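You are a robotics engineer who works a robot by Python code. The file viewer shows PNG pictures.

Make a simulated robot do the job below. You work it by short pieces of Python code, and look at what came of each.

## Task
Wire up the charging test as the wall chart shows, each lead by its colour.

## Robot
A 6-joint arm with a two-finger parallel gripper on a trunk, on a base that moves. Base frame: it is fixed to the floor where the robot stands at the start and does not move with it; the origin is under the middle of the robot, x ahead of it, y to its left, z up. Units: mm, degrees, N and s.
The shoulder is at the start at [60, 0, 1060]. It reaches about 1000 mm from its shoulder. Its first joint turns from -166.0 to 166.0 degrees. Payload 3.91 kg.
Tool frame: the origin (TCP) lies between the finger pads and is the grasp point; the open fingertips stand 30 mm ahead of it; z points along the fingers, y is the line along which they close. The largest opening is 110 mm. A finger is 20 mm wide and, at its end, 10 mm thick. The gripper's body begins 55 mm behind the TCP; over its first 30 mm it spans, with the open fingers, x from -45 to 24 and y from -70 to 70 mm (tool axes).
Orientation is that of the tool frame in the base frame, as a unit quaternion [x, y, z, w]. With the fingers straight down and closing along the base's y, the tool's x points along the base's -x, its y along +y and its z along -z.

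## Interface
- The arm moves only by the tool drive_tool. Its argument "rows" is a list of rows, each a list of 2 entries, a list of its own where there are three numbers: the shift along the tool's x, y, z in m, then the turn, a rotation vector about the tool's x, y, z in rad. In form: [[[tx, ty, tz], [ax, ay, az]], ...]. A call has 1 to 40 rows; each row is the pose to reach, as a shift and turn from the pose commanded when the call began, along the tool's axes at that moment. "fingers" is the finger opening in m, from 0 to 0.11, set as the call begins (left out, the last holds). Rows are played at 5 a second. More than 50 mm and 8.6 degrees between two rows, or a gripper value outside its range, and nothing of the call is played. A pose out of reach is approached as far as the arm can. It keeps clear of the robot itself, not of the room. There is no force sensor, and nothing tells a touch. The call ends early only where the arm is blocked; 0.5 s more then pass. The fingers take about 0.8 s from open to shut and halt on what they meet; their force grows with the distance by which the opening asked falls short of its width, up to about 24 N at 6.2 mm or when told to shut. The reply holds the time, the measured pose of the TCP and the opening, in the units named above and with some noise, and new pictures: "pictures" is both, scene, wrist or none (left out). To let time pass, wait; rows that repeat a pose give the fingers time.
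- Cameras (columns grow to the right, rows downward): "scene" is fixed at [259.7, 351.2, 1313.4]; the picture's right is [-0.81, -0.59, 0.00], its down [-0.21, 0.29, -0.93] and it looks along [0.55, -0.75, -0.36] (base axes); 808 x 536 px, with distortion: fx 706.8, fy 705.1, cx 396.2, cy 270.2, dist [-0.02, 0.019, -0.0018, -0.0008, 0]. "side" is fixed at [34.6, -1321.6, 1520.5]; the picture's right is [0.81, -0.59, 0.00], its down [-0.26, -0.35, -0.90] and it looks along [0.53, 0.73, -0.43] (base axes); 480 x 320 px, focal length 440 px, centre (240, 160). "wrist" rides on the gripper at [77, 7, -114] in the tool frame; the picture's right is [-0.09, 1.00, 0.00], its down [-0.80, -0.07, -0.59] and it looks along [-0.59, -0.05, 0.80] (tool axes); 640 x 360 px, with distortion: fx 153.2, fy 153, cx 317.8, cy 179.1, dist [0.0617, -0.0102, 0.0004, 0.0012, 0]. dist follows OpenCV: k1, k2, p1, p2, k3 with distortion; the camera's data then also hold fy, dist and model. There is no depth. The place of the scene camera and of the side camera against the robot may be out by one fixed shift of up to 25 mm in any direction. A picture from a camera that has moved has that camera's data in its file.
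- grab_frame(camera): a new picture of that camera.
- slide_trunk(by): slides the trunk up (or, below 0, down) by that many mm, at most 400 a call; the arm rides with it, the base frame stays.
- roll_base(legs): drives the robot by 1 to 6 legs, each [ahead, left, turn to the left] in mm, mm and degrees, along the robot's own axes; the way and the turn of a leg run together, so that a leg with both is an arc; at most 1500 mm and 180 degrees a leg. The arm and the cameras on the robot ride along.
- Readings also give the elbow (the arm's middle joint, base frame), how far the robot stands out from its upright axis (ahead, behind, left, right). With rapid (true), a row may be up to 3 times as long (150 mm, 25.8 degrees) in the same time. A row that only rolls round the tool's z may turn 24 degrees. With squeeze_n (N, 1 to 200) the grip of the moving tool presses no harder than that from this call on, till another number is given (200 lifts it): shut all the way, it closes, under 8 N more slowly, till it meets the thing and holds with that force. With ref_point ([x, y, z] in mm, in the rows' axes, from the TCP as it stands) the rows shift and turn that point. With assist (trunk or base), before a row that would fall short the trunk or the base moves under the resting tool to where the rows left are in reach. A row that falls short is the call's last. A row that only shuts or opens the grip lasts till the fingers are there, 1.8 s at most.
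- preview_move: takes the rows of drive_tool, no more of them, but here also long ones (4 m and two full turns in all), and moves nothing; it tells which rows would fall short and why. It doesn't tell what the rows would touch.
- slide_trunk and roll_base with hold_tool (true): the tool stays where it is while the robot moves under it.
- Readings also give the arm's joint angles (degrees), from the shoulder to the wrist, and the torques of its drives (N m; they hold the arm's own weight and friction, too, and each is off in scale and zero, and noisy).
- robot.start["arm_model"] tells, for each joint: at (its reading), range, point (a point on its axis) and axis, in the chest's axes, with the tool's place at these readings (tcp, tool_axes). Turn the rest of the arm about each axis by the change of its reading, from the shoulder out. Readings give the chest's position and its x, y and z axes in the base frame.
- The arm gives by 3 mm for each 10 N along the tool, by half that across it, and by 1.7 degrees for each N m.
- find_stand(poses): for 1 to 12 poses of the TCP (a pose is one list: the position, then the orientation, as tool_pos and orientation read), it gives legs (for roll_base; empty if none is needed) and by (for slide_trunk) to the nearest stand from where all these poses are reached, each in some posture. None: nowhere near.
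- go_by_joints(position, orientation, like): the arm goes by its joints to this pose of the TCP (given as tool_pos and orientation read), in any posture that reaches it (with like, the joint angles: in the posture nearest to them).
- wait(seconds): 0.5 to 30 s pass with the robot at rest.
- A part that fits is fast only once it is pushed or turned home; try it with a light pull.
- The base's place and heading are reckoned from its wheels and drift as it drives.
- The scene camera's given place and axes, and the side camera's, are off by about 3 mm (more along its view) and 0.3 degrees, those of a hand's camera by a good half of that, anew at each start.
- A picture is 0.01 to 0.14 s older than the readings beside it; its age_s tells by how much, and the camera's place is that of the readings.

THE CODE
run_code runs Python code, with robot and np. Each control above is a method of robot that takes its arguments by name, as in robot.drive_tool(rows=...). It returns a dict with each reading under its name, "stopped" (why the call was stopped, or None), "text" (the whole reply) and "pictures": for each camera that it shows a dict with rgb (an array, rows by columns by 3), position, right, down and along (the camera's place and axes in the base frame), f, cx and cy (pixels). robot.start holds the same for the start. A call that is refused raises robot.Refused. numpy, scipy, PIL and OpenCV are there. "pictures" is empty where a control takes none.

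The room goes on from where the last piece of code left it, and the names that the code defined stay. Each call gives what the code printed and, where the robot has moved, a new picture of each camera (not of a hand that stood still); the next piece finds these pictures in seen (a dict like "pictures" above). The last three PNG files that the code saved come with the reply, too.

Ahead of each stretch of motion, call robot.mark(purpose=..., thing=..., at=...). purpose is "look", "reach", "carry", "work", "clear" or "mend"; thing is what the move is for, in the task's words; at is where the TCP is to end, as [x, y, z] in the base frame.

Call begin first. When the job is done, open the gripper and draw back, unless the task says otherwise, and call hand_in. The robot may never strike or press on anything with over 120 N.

Request:
begin()

```text
The code runs in /workdir/runs/start0.
time_s: 0.0
tool_pos: [372.6, -229.9, 1194.1]
orientation: [-0.001, 1.0, 0.001, 0.0]
width: 110.1
joint angles: [26.7, 10.7, 0.0, 86.1, 0.0, 83.2, -26.6]
joint torques: [-0.51, -11.65, 0.04, -8.14, -0.92, -0.02, 0.06]
elbow: [86.4, -11.6, 1493.6]
trunk travel left (down, up): [-475.0, 65.0]
robot x, y, heading: [0.5, -0.6, 0.1]
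stands out: [448.0, 280.0, 280.0, 300.0]
chest position: [-0.0, -0.4, 1059.9]
chest axes: [[1.0, 0.0, -0.0003], [0.0, 1.0, 0.0005], [0.0003, -0.0005, 1.0]]
at 0 s; pictures: scene, wrist, side
```

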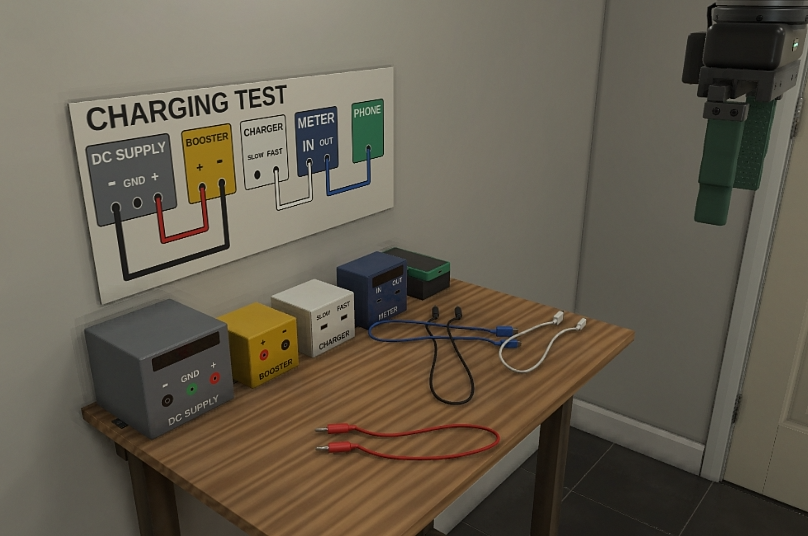

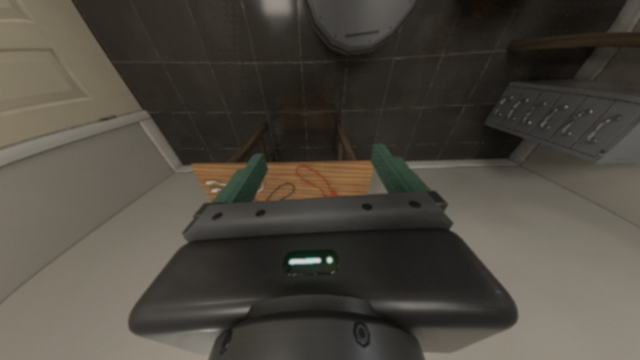

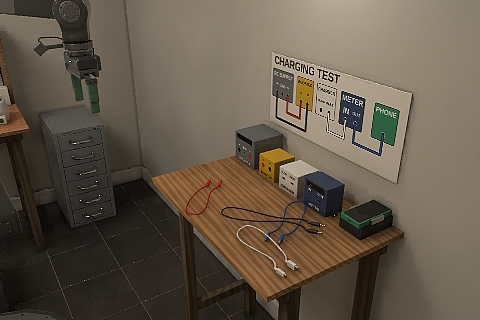

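```python
import cv2, json, os
from PIL import Image
S=robot.start
for k,v in S.items():
    if k not in('pictures','text'): print(k,v)
for c,p in S['pictures'].items():
    print(c,{k:(v if k!='rgb' else v.shape) for k,v in p.items()})
print(os.getcwd(), os.listdir('.'))
def save(im,name,box=None,s=1):
    if box is not None: im=im[box[1]:box[3],box[0]:box[2]]
    im=cv2.resize(im,None,fx=s,fy=s,interpolation=cv2.INTER_CUBIC)
    Image.fromarray(im).save(name)
save(S['pictures']['scene']['rgb'],'a.png',(60,50,420,320),4)
save(S['pictures']['scene']['rgb'],'b.png',(70,230,650,480),3)
save(S['pictures']['side']['rgb'],'c.png',(140,110,420,310),5)
```

```text
stopped None
time_s 0.0
tool_pos [372.6, -229.9, 1194.1]
orientation [-0.001, 1.0, 0.001, 0.0]
width 110.1
joint angles [26.7, 10.7, 0.0, 86.1, 0.0, 83.2, -26.6]
joint torques [-0.51, -11.65, 0.04, -8.14, -0.92, -0.02, 0.06]
elbow [86.4, -11.6, 1493.6]
trunk travel left (down, up) [-475.0, 65.0]
robot x, y, heading [0.5, -0.6, 0.1]
stands out [448.0, 280.0, 280.0, 300.0]
chest position [-0.0, -0.4, 1059.9]
chest axes [[1.0, 0.0, -0.0003], [0.0, 1.0, 0.0005], [0.0003, -0.0005, 1.0]]
arm_model {'at': [26.66, 10.67, 0.0, 86.08, 0.0, 83.25, -26.65], 'range': [[-164.0, 164.0], [-84.0, 118.0], [0.0, 0.0], [2.0, 152.0], [-164.0, 164.0], [-115.0, 115.0], [-172.0, 172.0]], 'point': [[59.7, 0.5, -179.9], [59.7, 0.6, 0.1], [81.0, -10.1, 126.9], [86.8, -12.9, 432.0], [183.8, -61.6, 368.8], [371.9, -228.9, 340.2], [371.9, -228.9, 270.2]], 'axis': [[0.0003, -0.0005, -1.0], [0.4487, 0.8937, -0.0003], [0.0, 0.0, 0.0], [0.4487, 0.8937, -0.0003], [0.8875, -0.4456, -0.1171], [0.4487, 0.8937, -0.0004], [0.0003, -0.0006, -1.0]], 'slides': [False, False, False, False, False, False, False], 'tcp': [371.9, -229.0, 135.2], 'tool_axes': [[-1.0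, 0.0002, -0.0003], [0.0002, 1.0, -0.0006], [0.0003, -0.0006, -1.0]]}
scene {'position': array([ 259.7,  351.2, 1313.4]), 'right': array([-0.8087, -0.5882,  0.    ]), 'down': array([-0.2119,  0.2914, -0.9328]), 'along': array([ 0.5486, -0.7544, -0.3603]), 'f': 706.8, 'cx': 396.2, 'cy': 270.2, 'fy': 705.1, 'dist': array([-0.02  ,  0.019 , -0.0018, -0.0008,  0.    ]), 'model': 'radial', 'age_s': 0.093, 'rgb': (536, 808, 3)}
wrist {'position': array([ 294.1, -222.9, 1309.4]), 'right': array([ 8.790e-02,  9.961e-01, -1.000e-04]), 'down': array([ 0.8006, -0.0705,  0.5951]), 'along': array([ 0.5928, -0.0524, -0.8036]), 'f': 153.2, 'cx': 317.8, 'cy': 179.1, 'fy': 153.0, 'dist': array([ 0.0617, -0.0102,  0.0004,  0.0012,  0.    ]), 'model': 'radial', 'age_s': 0.044, 'rgb': (360, 640, 3)}
side {'position': array([   34.6, -1321.6,  1520.5]), 'right': array([ 0.8063, -0.5916,  0.    ]), 'down': array([-0.2554, -0.3482, -0.902 ]), 'along': array([ 0.5336,  0.7272, -0.4318]), 'f': 439.6, 'cx': 240.0, 'cy': 160.0, 'age_s': 0.085, 'rgb': (320, 480, 3)}
/workdir/runs/start0 ['now.json', '.link', '.new', '.mark', '.shown', 'printed.txt', 'pics']
at 0 s; pictures: a.png, b.png, c.png
```

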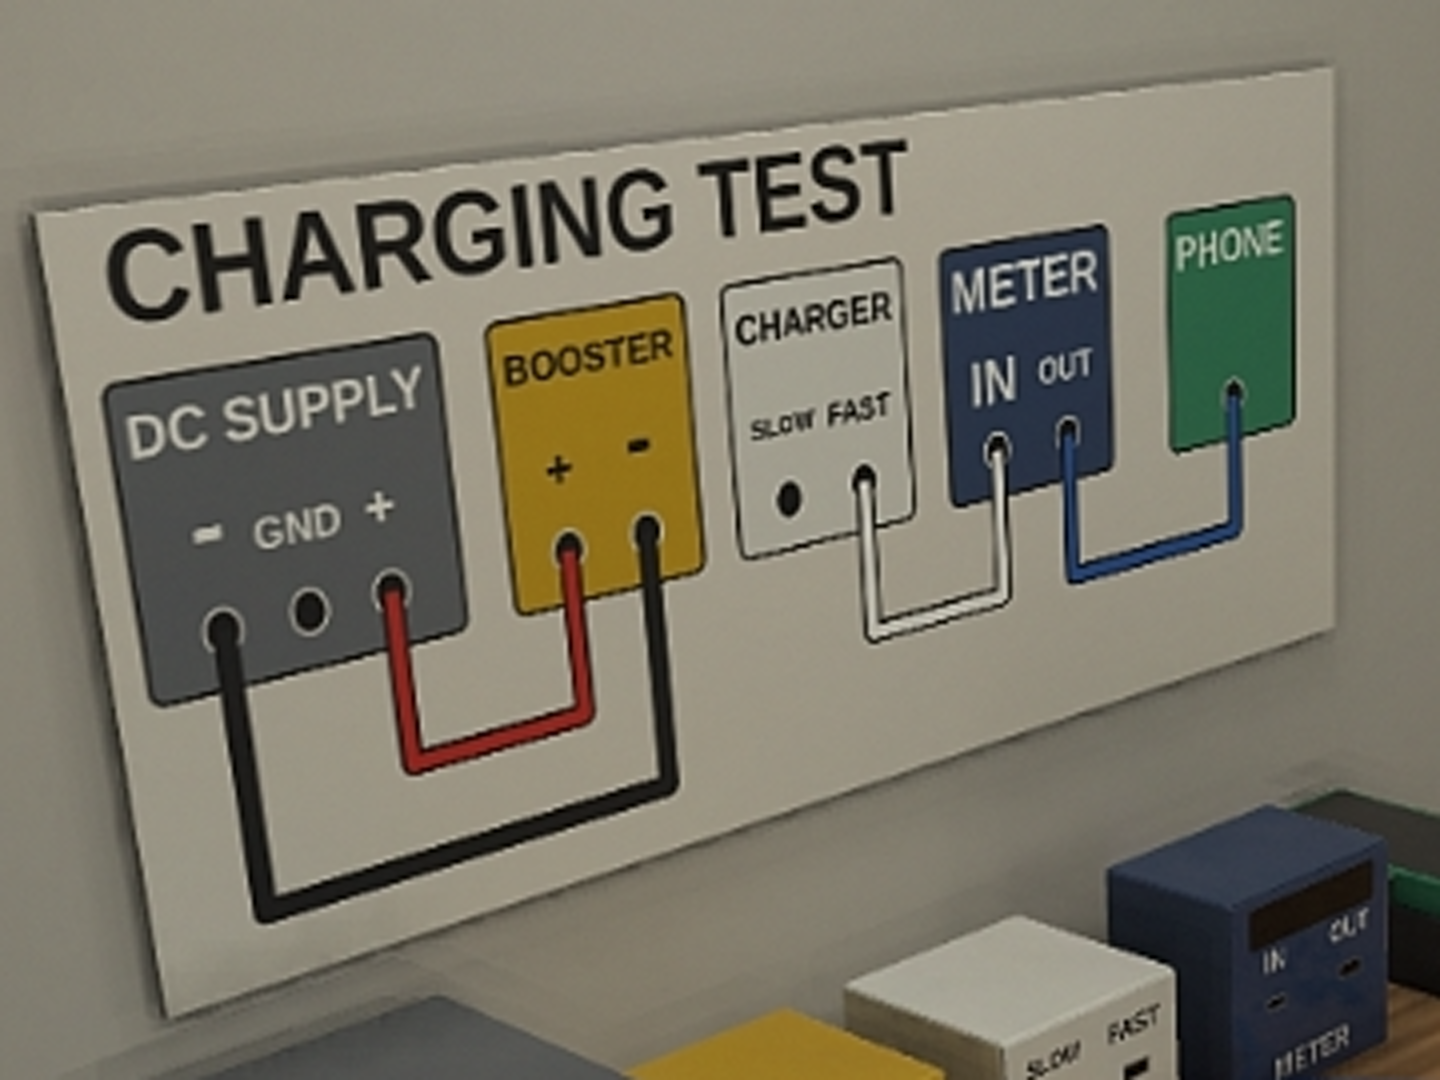

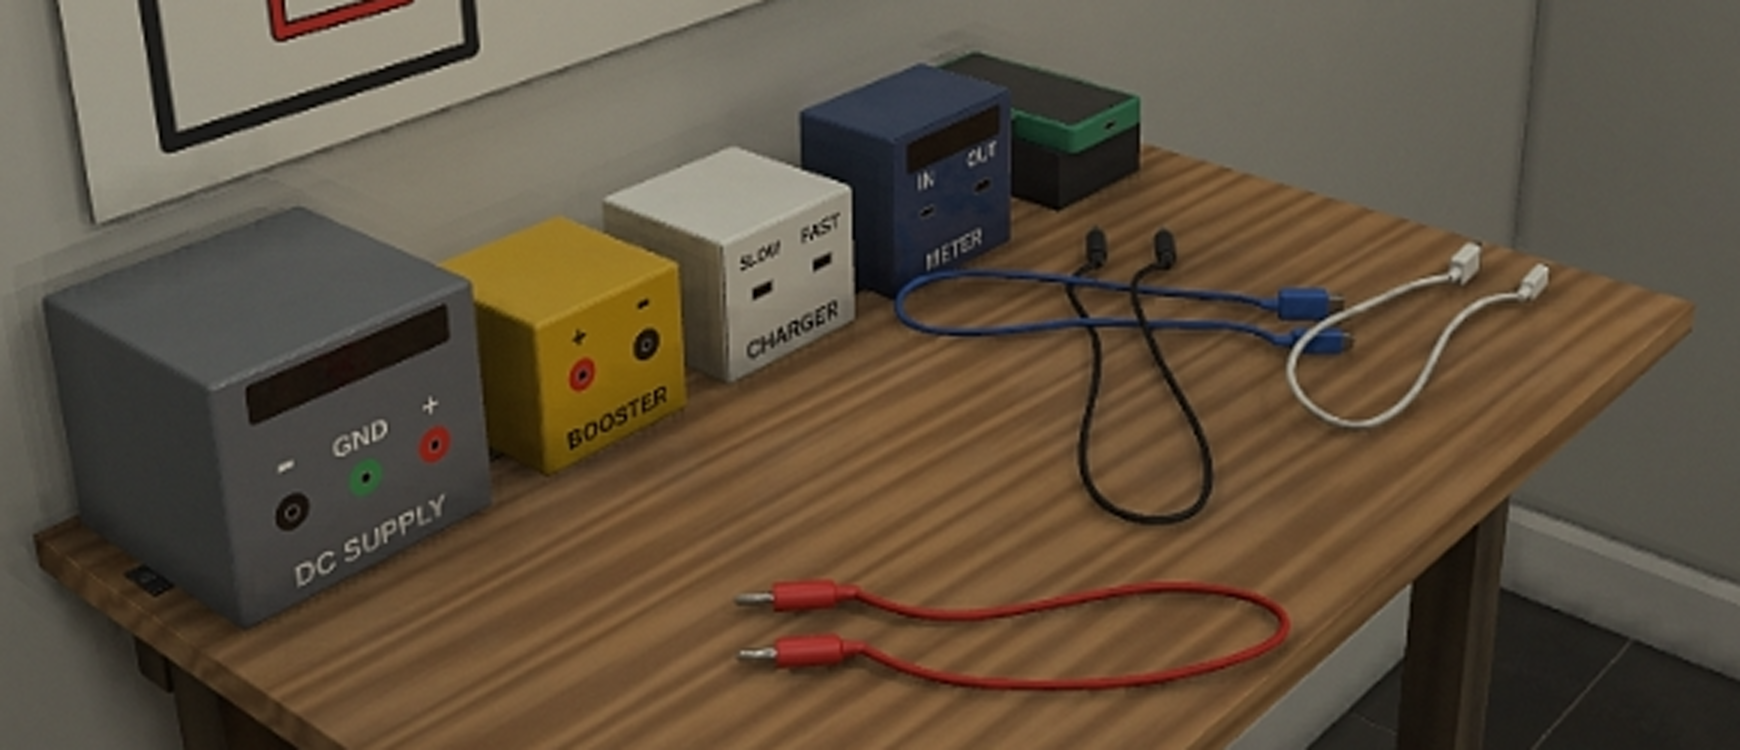

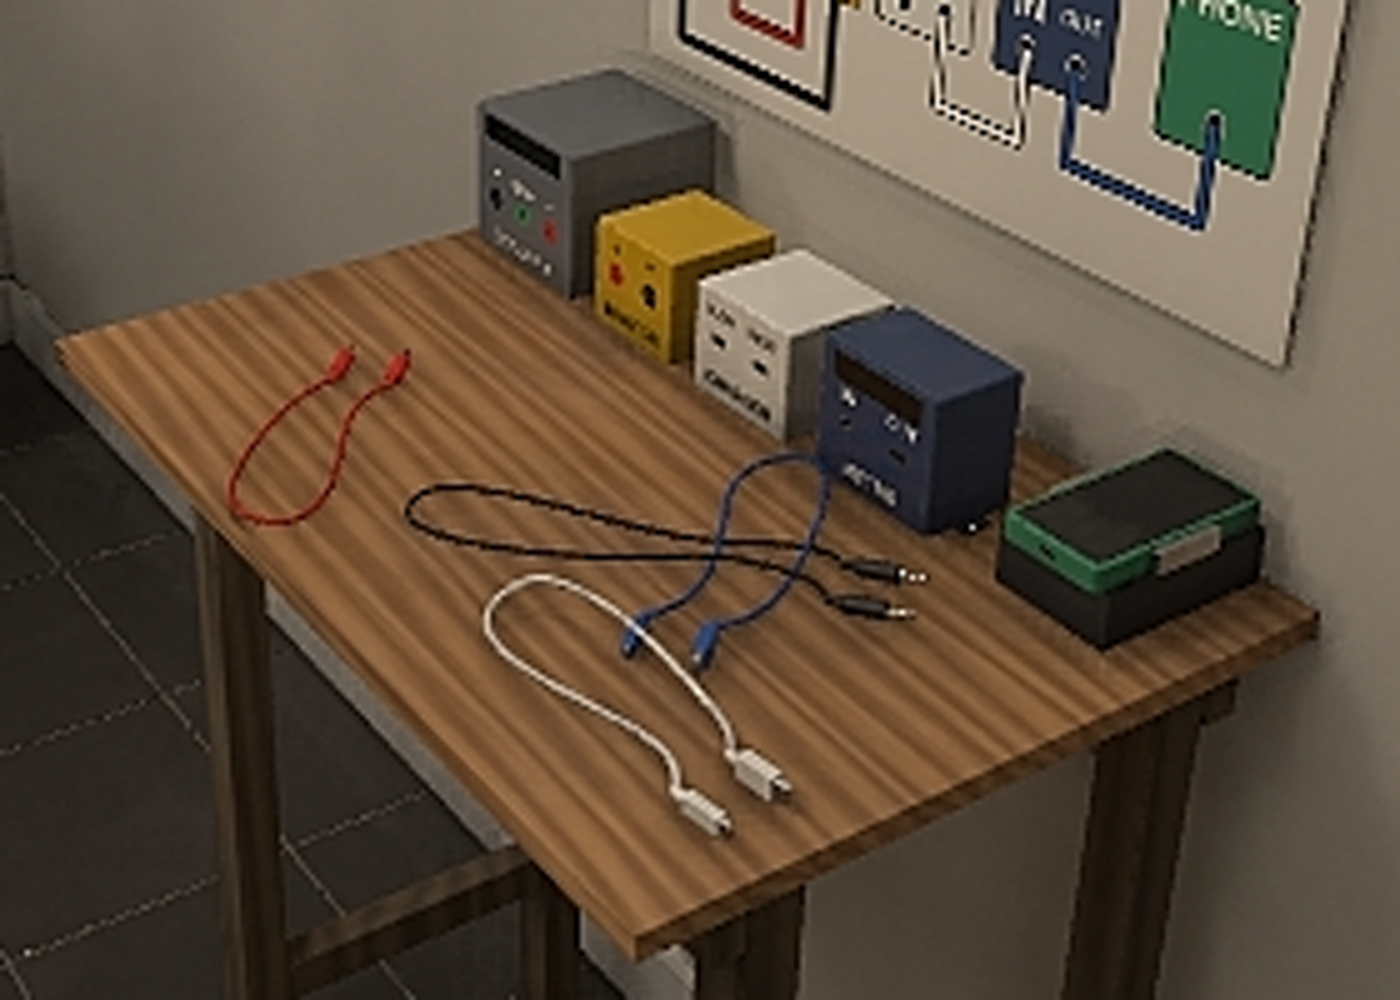

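```python
from scipy.spatial.transform import Rotation as Rot
from scipy.optimize import least_squares
def grab(cam,n=1):
    acc=None
    for i in range(n):
        r=robot.grab_frame(camera=cam)
        p=r['pictures'][cam]
        acc=p['rgb'].astype(np.float32) if acc is None else acc+p['rgb']
    p=dict(p); p['rgb']=np.clip(acc/n+.5,0,255).astype(np.uint8); p['f32']=acc/n
    p['read']={k:v for k,v in r.items() if k not in('pictures',)}
    return p
sc0=grab('scene',12); sd0=grab('side',12); wr0=grab('wrist',8)
print(sc0['read'])
print({k:v for k,v in wr0.items() if k not in('rgb','f32','read')})
def K(p): return np.array([[p['f'],0,p['cx']],[0,p.get('fy',p['f']),p['cy']],[0,0,1.]])
def D(p): return np.array(p.get('dist',np.zeros(5)),float)
def Rm(p):
    R=np.array([p['right'],p['down'],p['along']],float)
    u,s,vt=np.linalg.svd(R); return u@vt
def proj(p,X):
    X=np.atleast_2d(np.array(X,float)); Xc=(X-p['position'])@Rm(p).T
    uv,_=cv2.projectPoints(Xc.reshape(-1,1,3),np.zeros(3),np.zeros(3),K(p),D(p))
    return uv.reshape(-1,2)
def ray(p,uv):
    xy=cv2.undistortPointsIter(np.array(uv,float).reshape(-1,1,2),K(p),D(p),None,None,(3,100,1e-9)).reshape(-1,2)
    d=np.c_[xy,np.ones(len(xy))]@Rm(p); d/=np.linalg.norm(d,axis=1)[:,None]
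    return d[0] if len(d)==1 else d
def onplane(p,uv,ax,val):
    d=ray(p,uv); t=(val-p['position'][ax])/d[ax]; return p['position']+t*d
def tri(*obs):
    A=np.zeros((3,3));b=np.zeros(3)
    for p,uv in obs:
        d=ray(p,uv);M=np.eye(3)-np.outer(d,d);A+=M;b+=M@p['position']
    X=np.linalg.solve(A,b)
    return X.round(1),[ (proj(p,X)[0]-uv).round(1) for p,uv in obs]
def zoom(p,name,box,s,grid=10,gain=1.0,pts=None,gam=1.0):
    im=p['f32'] if 'f32' in p else p['rgb'].astype(np.float32)
    x0,y0,x1,y1=box
    M=np.array([[s,0,-x0*s],[0,s,-y0*s]],float)  # out = s*(pix - x0)
    o=cv2.warpAffine(im,M,((x1-x0)*s,(y1-y0)*s),flags=cv2.INTER_CUBIC)
    o=np.ascontiguousarray((np.clip(o*gain/255,0,1)**gam*255).astype(np.uint8))
    if grid:
        for x in range(-(-x0//grid)*grid,x1,grid):
            cv2.line(o,((x-x0)*s,0),((x-x0)*s,8),(255,255,0),1); cv2.putText(o,str(x),((x-x0)*s+2,20),0,.4,(255,255,0),1)
        for y in range(-(-y0//grid)*grid,y1,grid):
            cv2.line(o,(0,(y-y0)*s),(8,(y-y0)*s),(255,255,0),1); cv2.putText(o,str(y),(10,(y-y0)*s+4),0,.4,(255,255,0),1)
    if pts is not None:
        for u,v in pts:
            cv2.drawMarker(o,(int(round((u-x0)*s)),int(round((v-y0)*s))),(255,0,255),cv2.MARKER_CROSS,9,1)
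    if name: Image.fromarray(o).save(name)
    return o
zoom(sc0,'a.png',(70,280,310,450),6,20,1.3)
zoom(sc0,'b.png',(260,230,470,370),7,20,1.3)
zoom(sc0,'c.png',(420,285,640,415),7,20,1.3)
```

```text
{'stopped': None, 'text': 'taken', 'taken': ''}
{'position': array([ 294.1, -222.9, 1309.4]), 'right': array([ 8.790e-02,  9.961e-01, -1.000e-04]), 'down': array([ 0.8006, -0.0705,  0.5951]), 'along': array([ 0.5928, -0.0524, -0.8036]), 'f': 153.2, 'cx': 317.8, 'cy': 179.1, 'fy': 153.0, 'dist': array([ 0.0617, -0.0102,  0.0004,  0.0012,  0.    ]), 'model': 'radial', 'age_s': 0.044}
at 0 s; pictures: a.png, b.png, c.png
```

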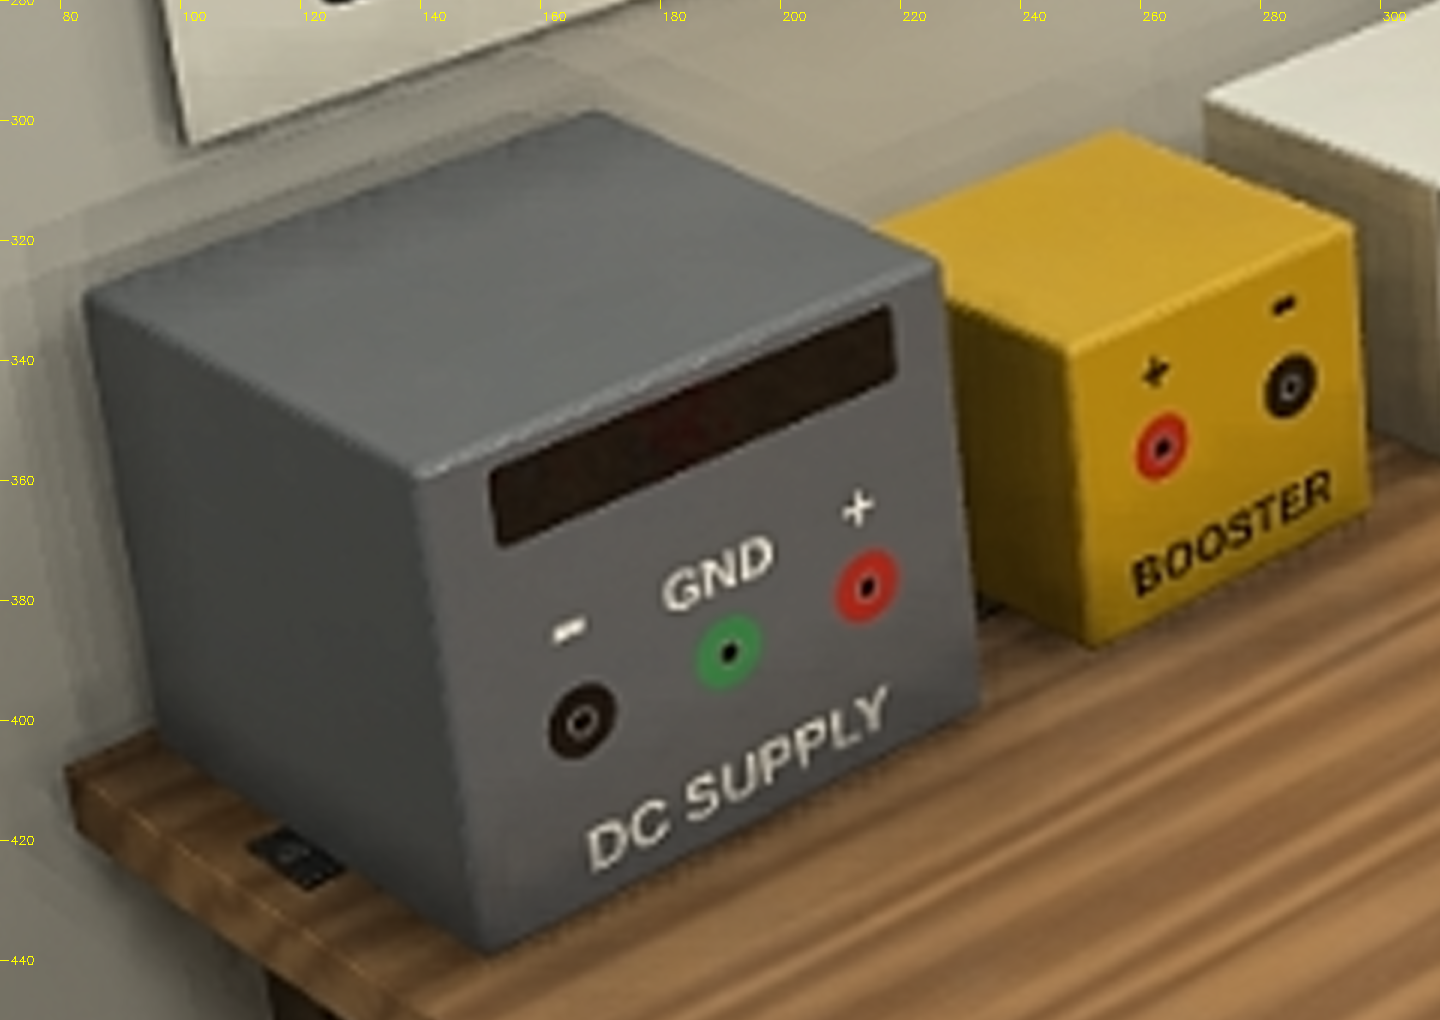

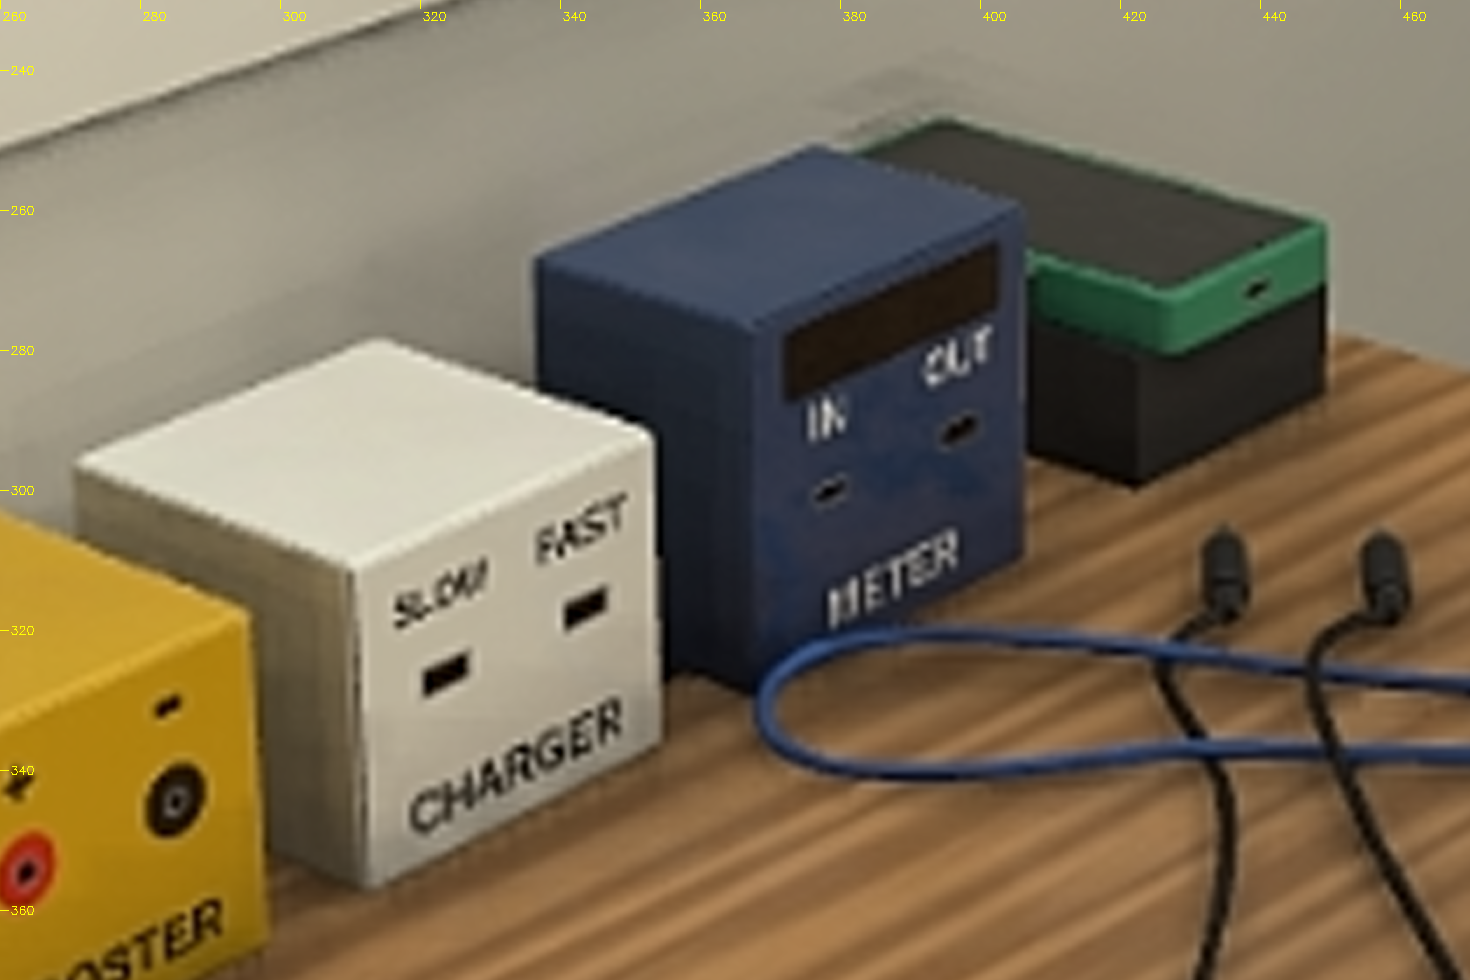

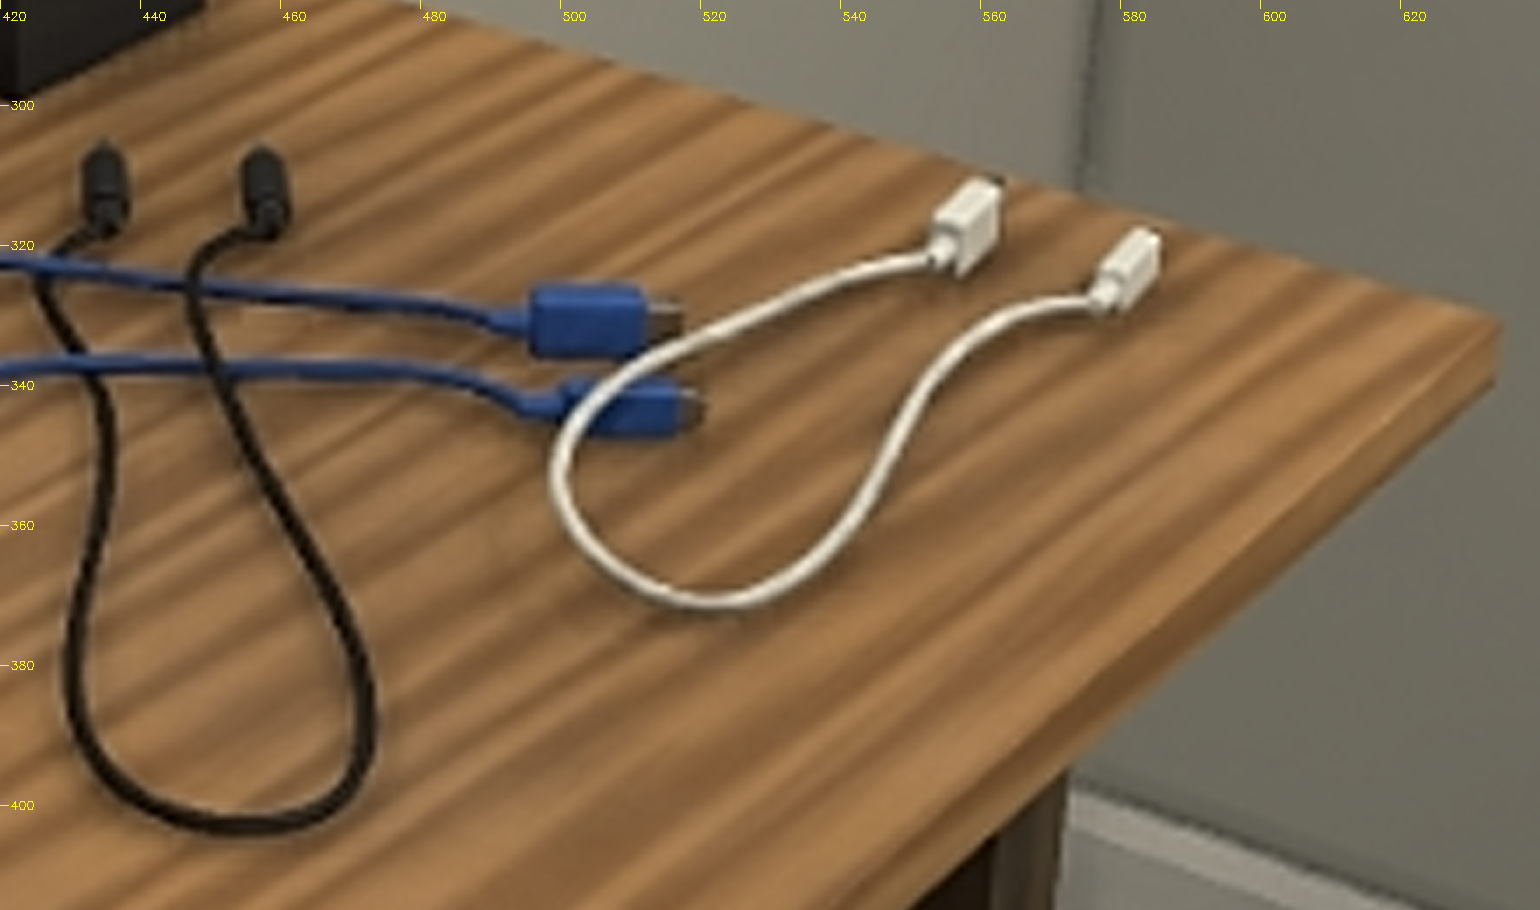

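```python
zoom(sd0,'a.png',(225,115,355,225),11,10,1.4)
zoom(sd0,'b.png',(290,180,410,290),11,10,1.4)
zoom(sd0,'c.png',(145,165,315,310),8,10,1.4)
```

```text
at 0 s; pictures: a.png, b.png, c.png
```

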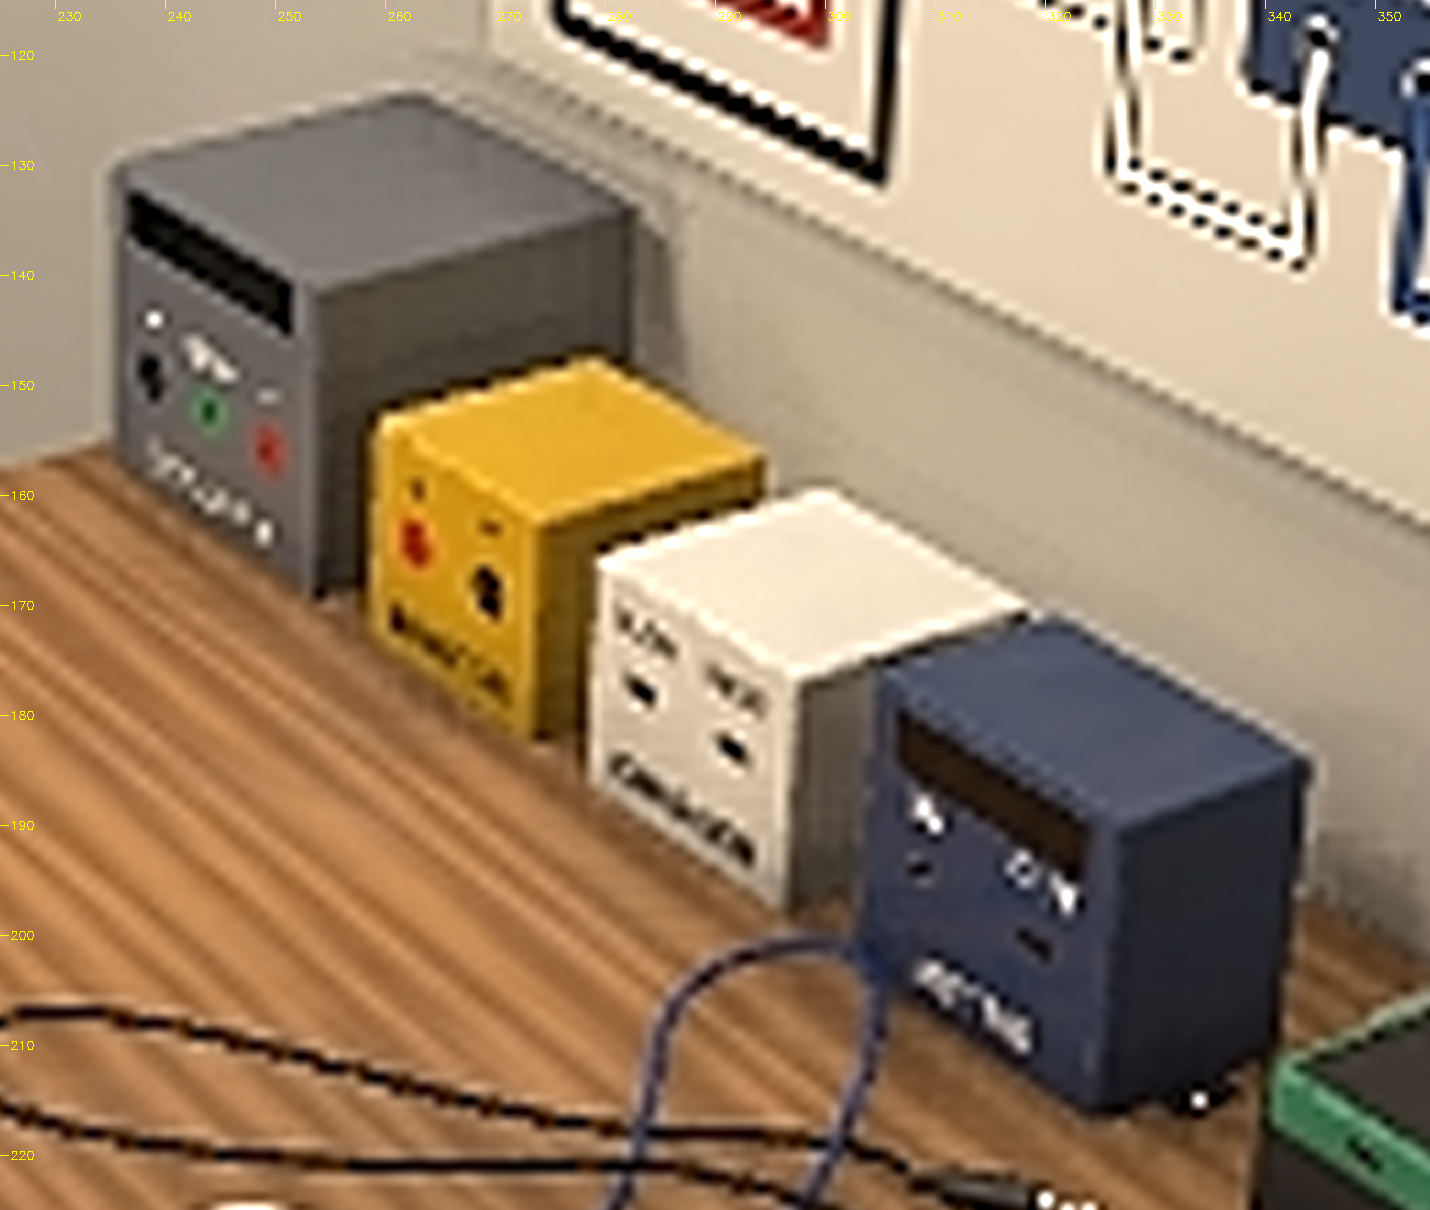

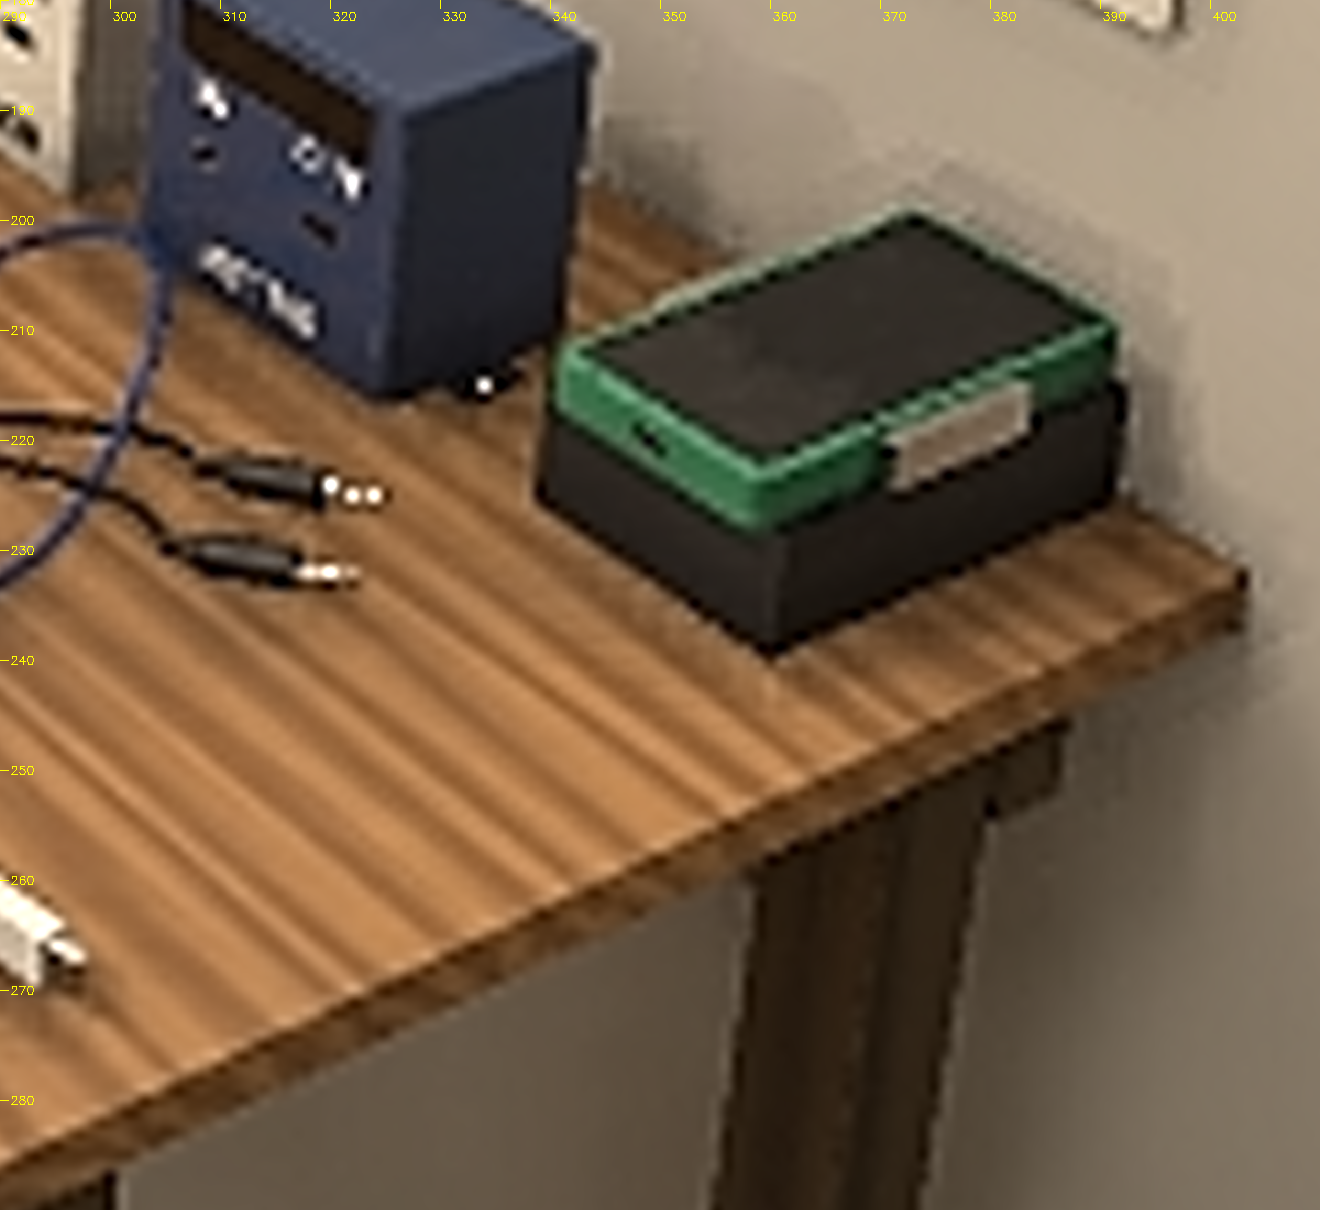

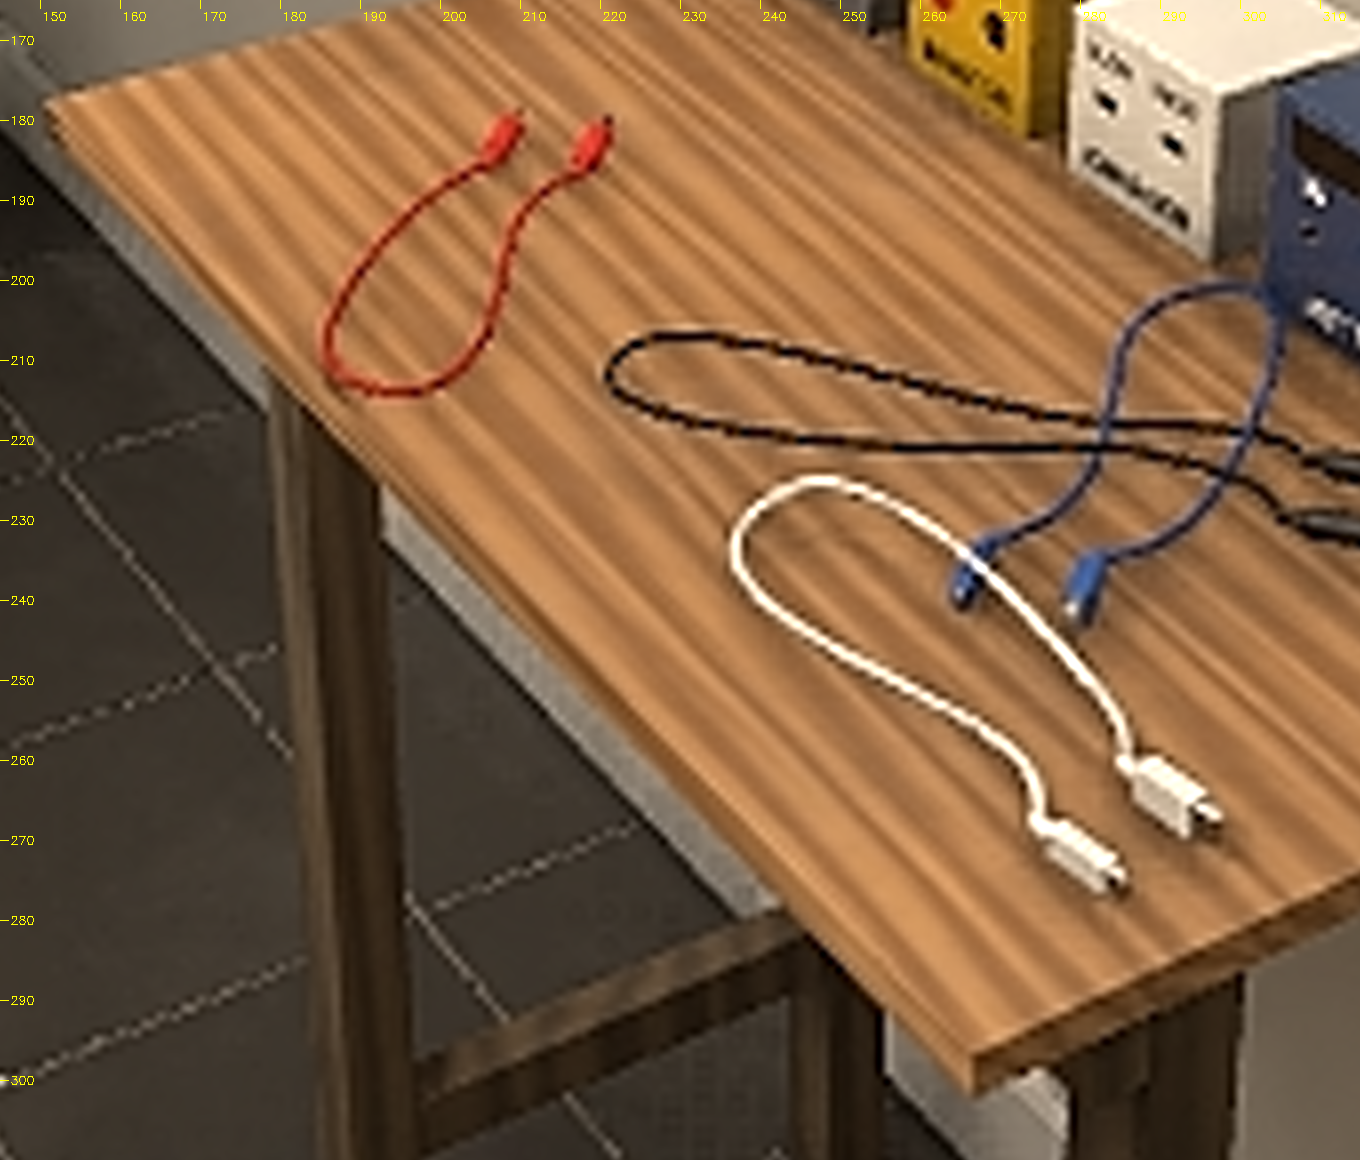

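```python
O={
'dc-':((166.8,400.2),(238.7,149.3)),'gnd':((191.5,388.7),(244,152.4)),'dc+':((214.5,377.7),(249.5,155.9)),
'b+':((263.7,354.5),(262.7,164.5)),'b-':((285,344.3),(269.2,168.7)),
'slow':((323.7,326.1),(283.3,177.8)),'fast':((343.6,316.9),(291.5,183)),'in':((378.4,300.1),(308.5,194)),'out':((396.9,291.4),(319.1,200.6)),
'ph':((439.6,271.3),(348.9,219.7)),
'tab_fr':((634.3,330.5),(266.7,297.3)),
'dc_top_fr':((226.8,324),(253,141.3)),'dc_top_fl':((139.5,359.2),(235.3,130.3)),'dc_bot_r':((233.5,398),(253.5,169.2)),
'b_top_r':((295.5,317.5),(273.5,162.8)),'b_top_l':((248.3,338.7),(258.8,153)),'b_bot_r':((298.3,365),(273,182.2)),
'c_top_l':((310.7,311.5),(279.2,165.8)),'c_top_r':((353.3,291.8),(297.3,177)),'c_bot_r':((354.5,336),(296.5,197.7)),
'm_top_l':((367.5,277),(304,176)),'m_top_r':((406.4,259.8),(326,190.3)),'m_bot_r':((406.4,309),(324.3,216.3)),
'p_top_l':((427.2,271.6),(340.7,211.6)),'p_top_r':((449.4,261.5),(359,223.3)),'p_bot_r':((449.5,286),(360,239.8)),
'blk1':((435,311.3),(314.5,223.3)),'blk2':((457.8,311.8),(312,230.5)),
'blueA':((504,331),(280.8,237)),'blueC':((508.5,343.5),(266,237)),
'whA':((558,317),(291,264.3)),'whC':((581.5,323),(280,272)),
'red1':((338,428.7),(218.6,183.3)),'red2':((339,447),(207.7,182.3)),
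}
P0={}
for k,(a,b) in O.items():
    X,r=tri((sc0,a),(sd0,b)); P0[k]=X; print(k,X,r)
zoom(sc0,'a.png',(300,405,400,470),12,10,1.3)
zoom(sc0,'b.png',(640,0,808,240),5,10,1.6)
zoom(wr0,'c.png',(150,110,480,260),5,20,1.3)
```

```text
dc- [932.1 -94.2 842.9] [array([2.1, 3.8]), array([ 0.6, -1.3])]
gnd [ 929.9 -130.3  843.3] [array([1.9, 3.4]), array([ 0.6, -1.2])]
dc+ [ 928.2 -166.5  843.2] [array([1.9, 3.3]), array([ 0.6, -1.2])]
b+ [ 922.8 -250.2  843.2] [array([1.9, 3.3]), array([ 0.7, -1.4])]
b- [ 919.9 -289.5  843.6] [array([1.9, 3.3]), array([ 0.7, -1.4])]
slow [ 915.3 -368.1  843.3] [array([1.9, 3.2]), array([ 0.8, -1.5])]
fast [ 912.4 -411.4  843.4] [array([1.8, 3.1]), array([ 0.8, -1.5])]
in [ 907.5 -494.8  843.5] [array([1.8, 3.2]), array([ 0.9, -1.7])]
out [ 904.8 -542.7  843.6] [array([1.7, 2.9]), array([ 0.9, -1.7])]
ph [ 897.6 -665.3  843.3] [array([1.6, 2.8]), array([ 1. , -1.8])]
tab_fr [ 552.9 -728.1  797.1] [array([3.2, 3.1]), array([ 2. , -2.3])]
dc_top_fr [ 923.7 -191.8  912. ] [array([2.1, 4. ]), array([ 0.7, -1.5])]
dc_top_fl [935.4 -67.6 910.9] [array([2.1, 4. ]), array([ 0.6, -1.3])]
dc_bot_r [ 926.8 -193.2  799.8] [array([1.8, 3.1]), array([ 0.7, -1.2])]
b_top_r [ 918.5 -312.8  876.8] [array([2.2, 3.9]), array([ 0.8, -1.7])]
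b_top_l [ 923.8 -225.4  877.9] [array([1.8, 3.2]), array([ 0.6, -1.3])]
b_bot_r [ 919.  -312.7  800.5] [array([1.7, 2.8]), array([ 0.7, -1.2])]
c_top_l [ 917.2 -342.9  876.7] [array([1.7, 3.2]), array([ 0.7, -1.4])]
c_top_r [ 912.2 -436.5  876.9] [array([1.9, 3.4]), array([ 0.9, -1.7])]
c_bot_r [ 913.2 -437.5  800. ] [array([1.6, 2.7]), array([ 0.8, -1.3])]
m_top_l [ 909.  -467.9  893.6] [array([1.5, 2.8]), array([ 0.7, -1.5])]
m_top_r [ 902.6 -567.9  892.6] [array([2. , 3.6]), array([ 1.1, -2.1])]
m_bot_r [ 903.9 -569.6  801.7] [array([1.6, 2.6]), array([ 0.9, -1.6])]
p_top_l [ 901.5 -630.9  851.9] [array([1.9, 3.3]), array([ 1.1, -2.1])]
p_top_r [ 898.1 -700.2  850.9] [array([1.9, 3.2]), array([ 1.2, -2.2])]
p_bot_r [ 901.5 -708.4  798.8] [array([1.7, 2.8]), array([ 1.1, -2. ])]
blk1 [ 851.4 -581.9  805.5] [array([2.2, 3.4]), array([ 1.2, -2. ])]
blk2 [ 819.3 -604.   805.4] [array([2.1, 3.2]), array([ 1.2, -2. ])]
blueA [ 720.1 -581.2  808.8] [array([1.4, 1.9]), array([ 0.8, -1.1])]
blueC [ 694.2 -551.   804.5] [array([2.4, 3.1]), array([ 1.3, -1.8])]
whA [ 669.1 -681.7  807.4] [array([2.6, 3.1]), array([ 1.6, -2.1])]
whC [ 628.9 -686.3  805.7] [array([2.8, 3.2]), array([ 1.7, -2.2])]
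red1 [ 758.9 -215.8  804.8] [array([2.2, 3.2]), array([ 0.8, -1.2])]
red2 [ 733.1 -187.3  804.4] [array([2.3, 3.3]), array([ 0.8, -1.1])]
at 0 s; pictures: a.png, b.png, c.png
```

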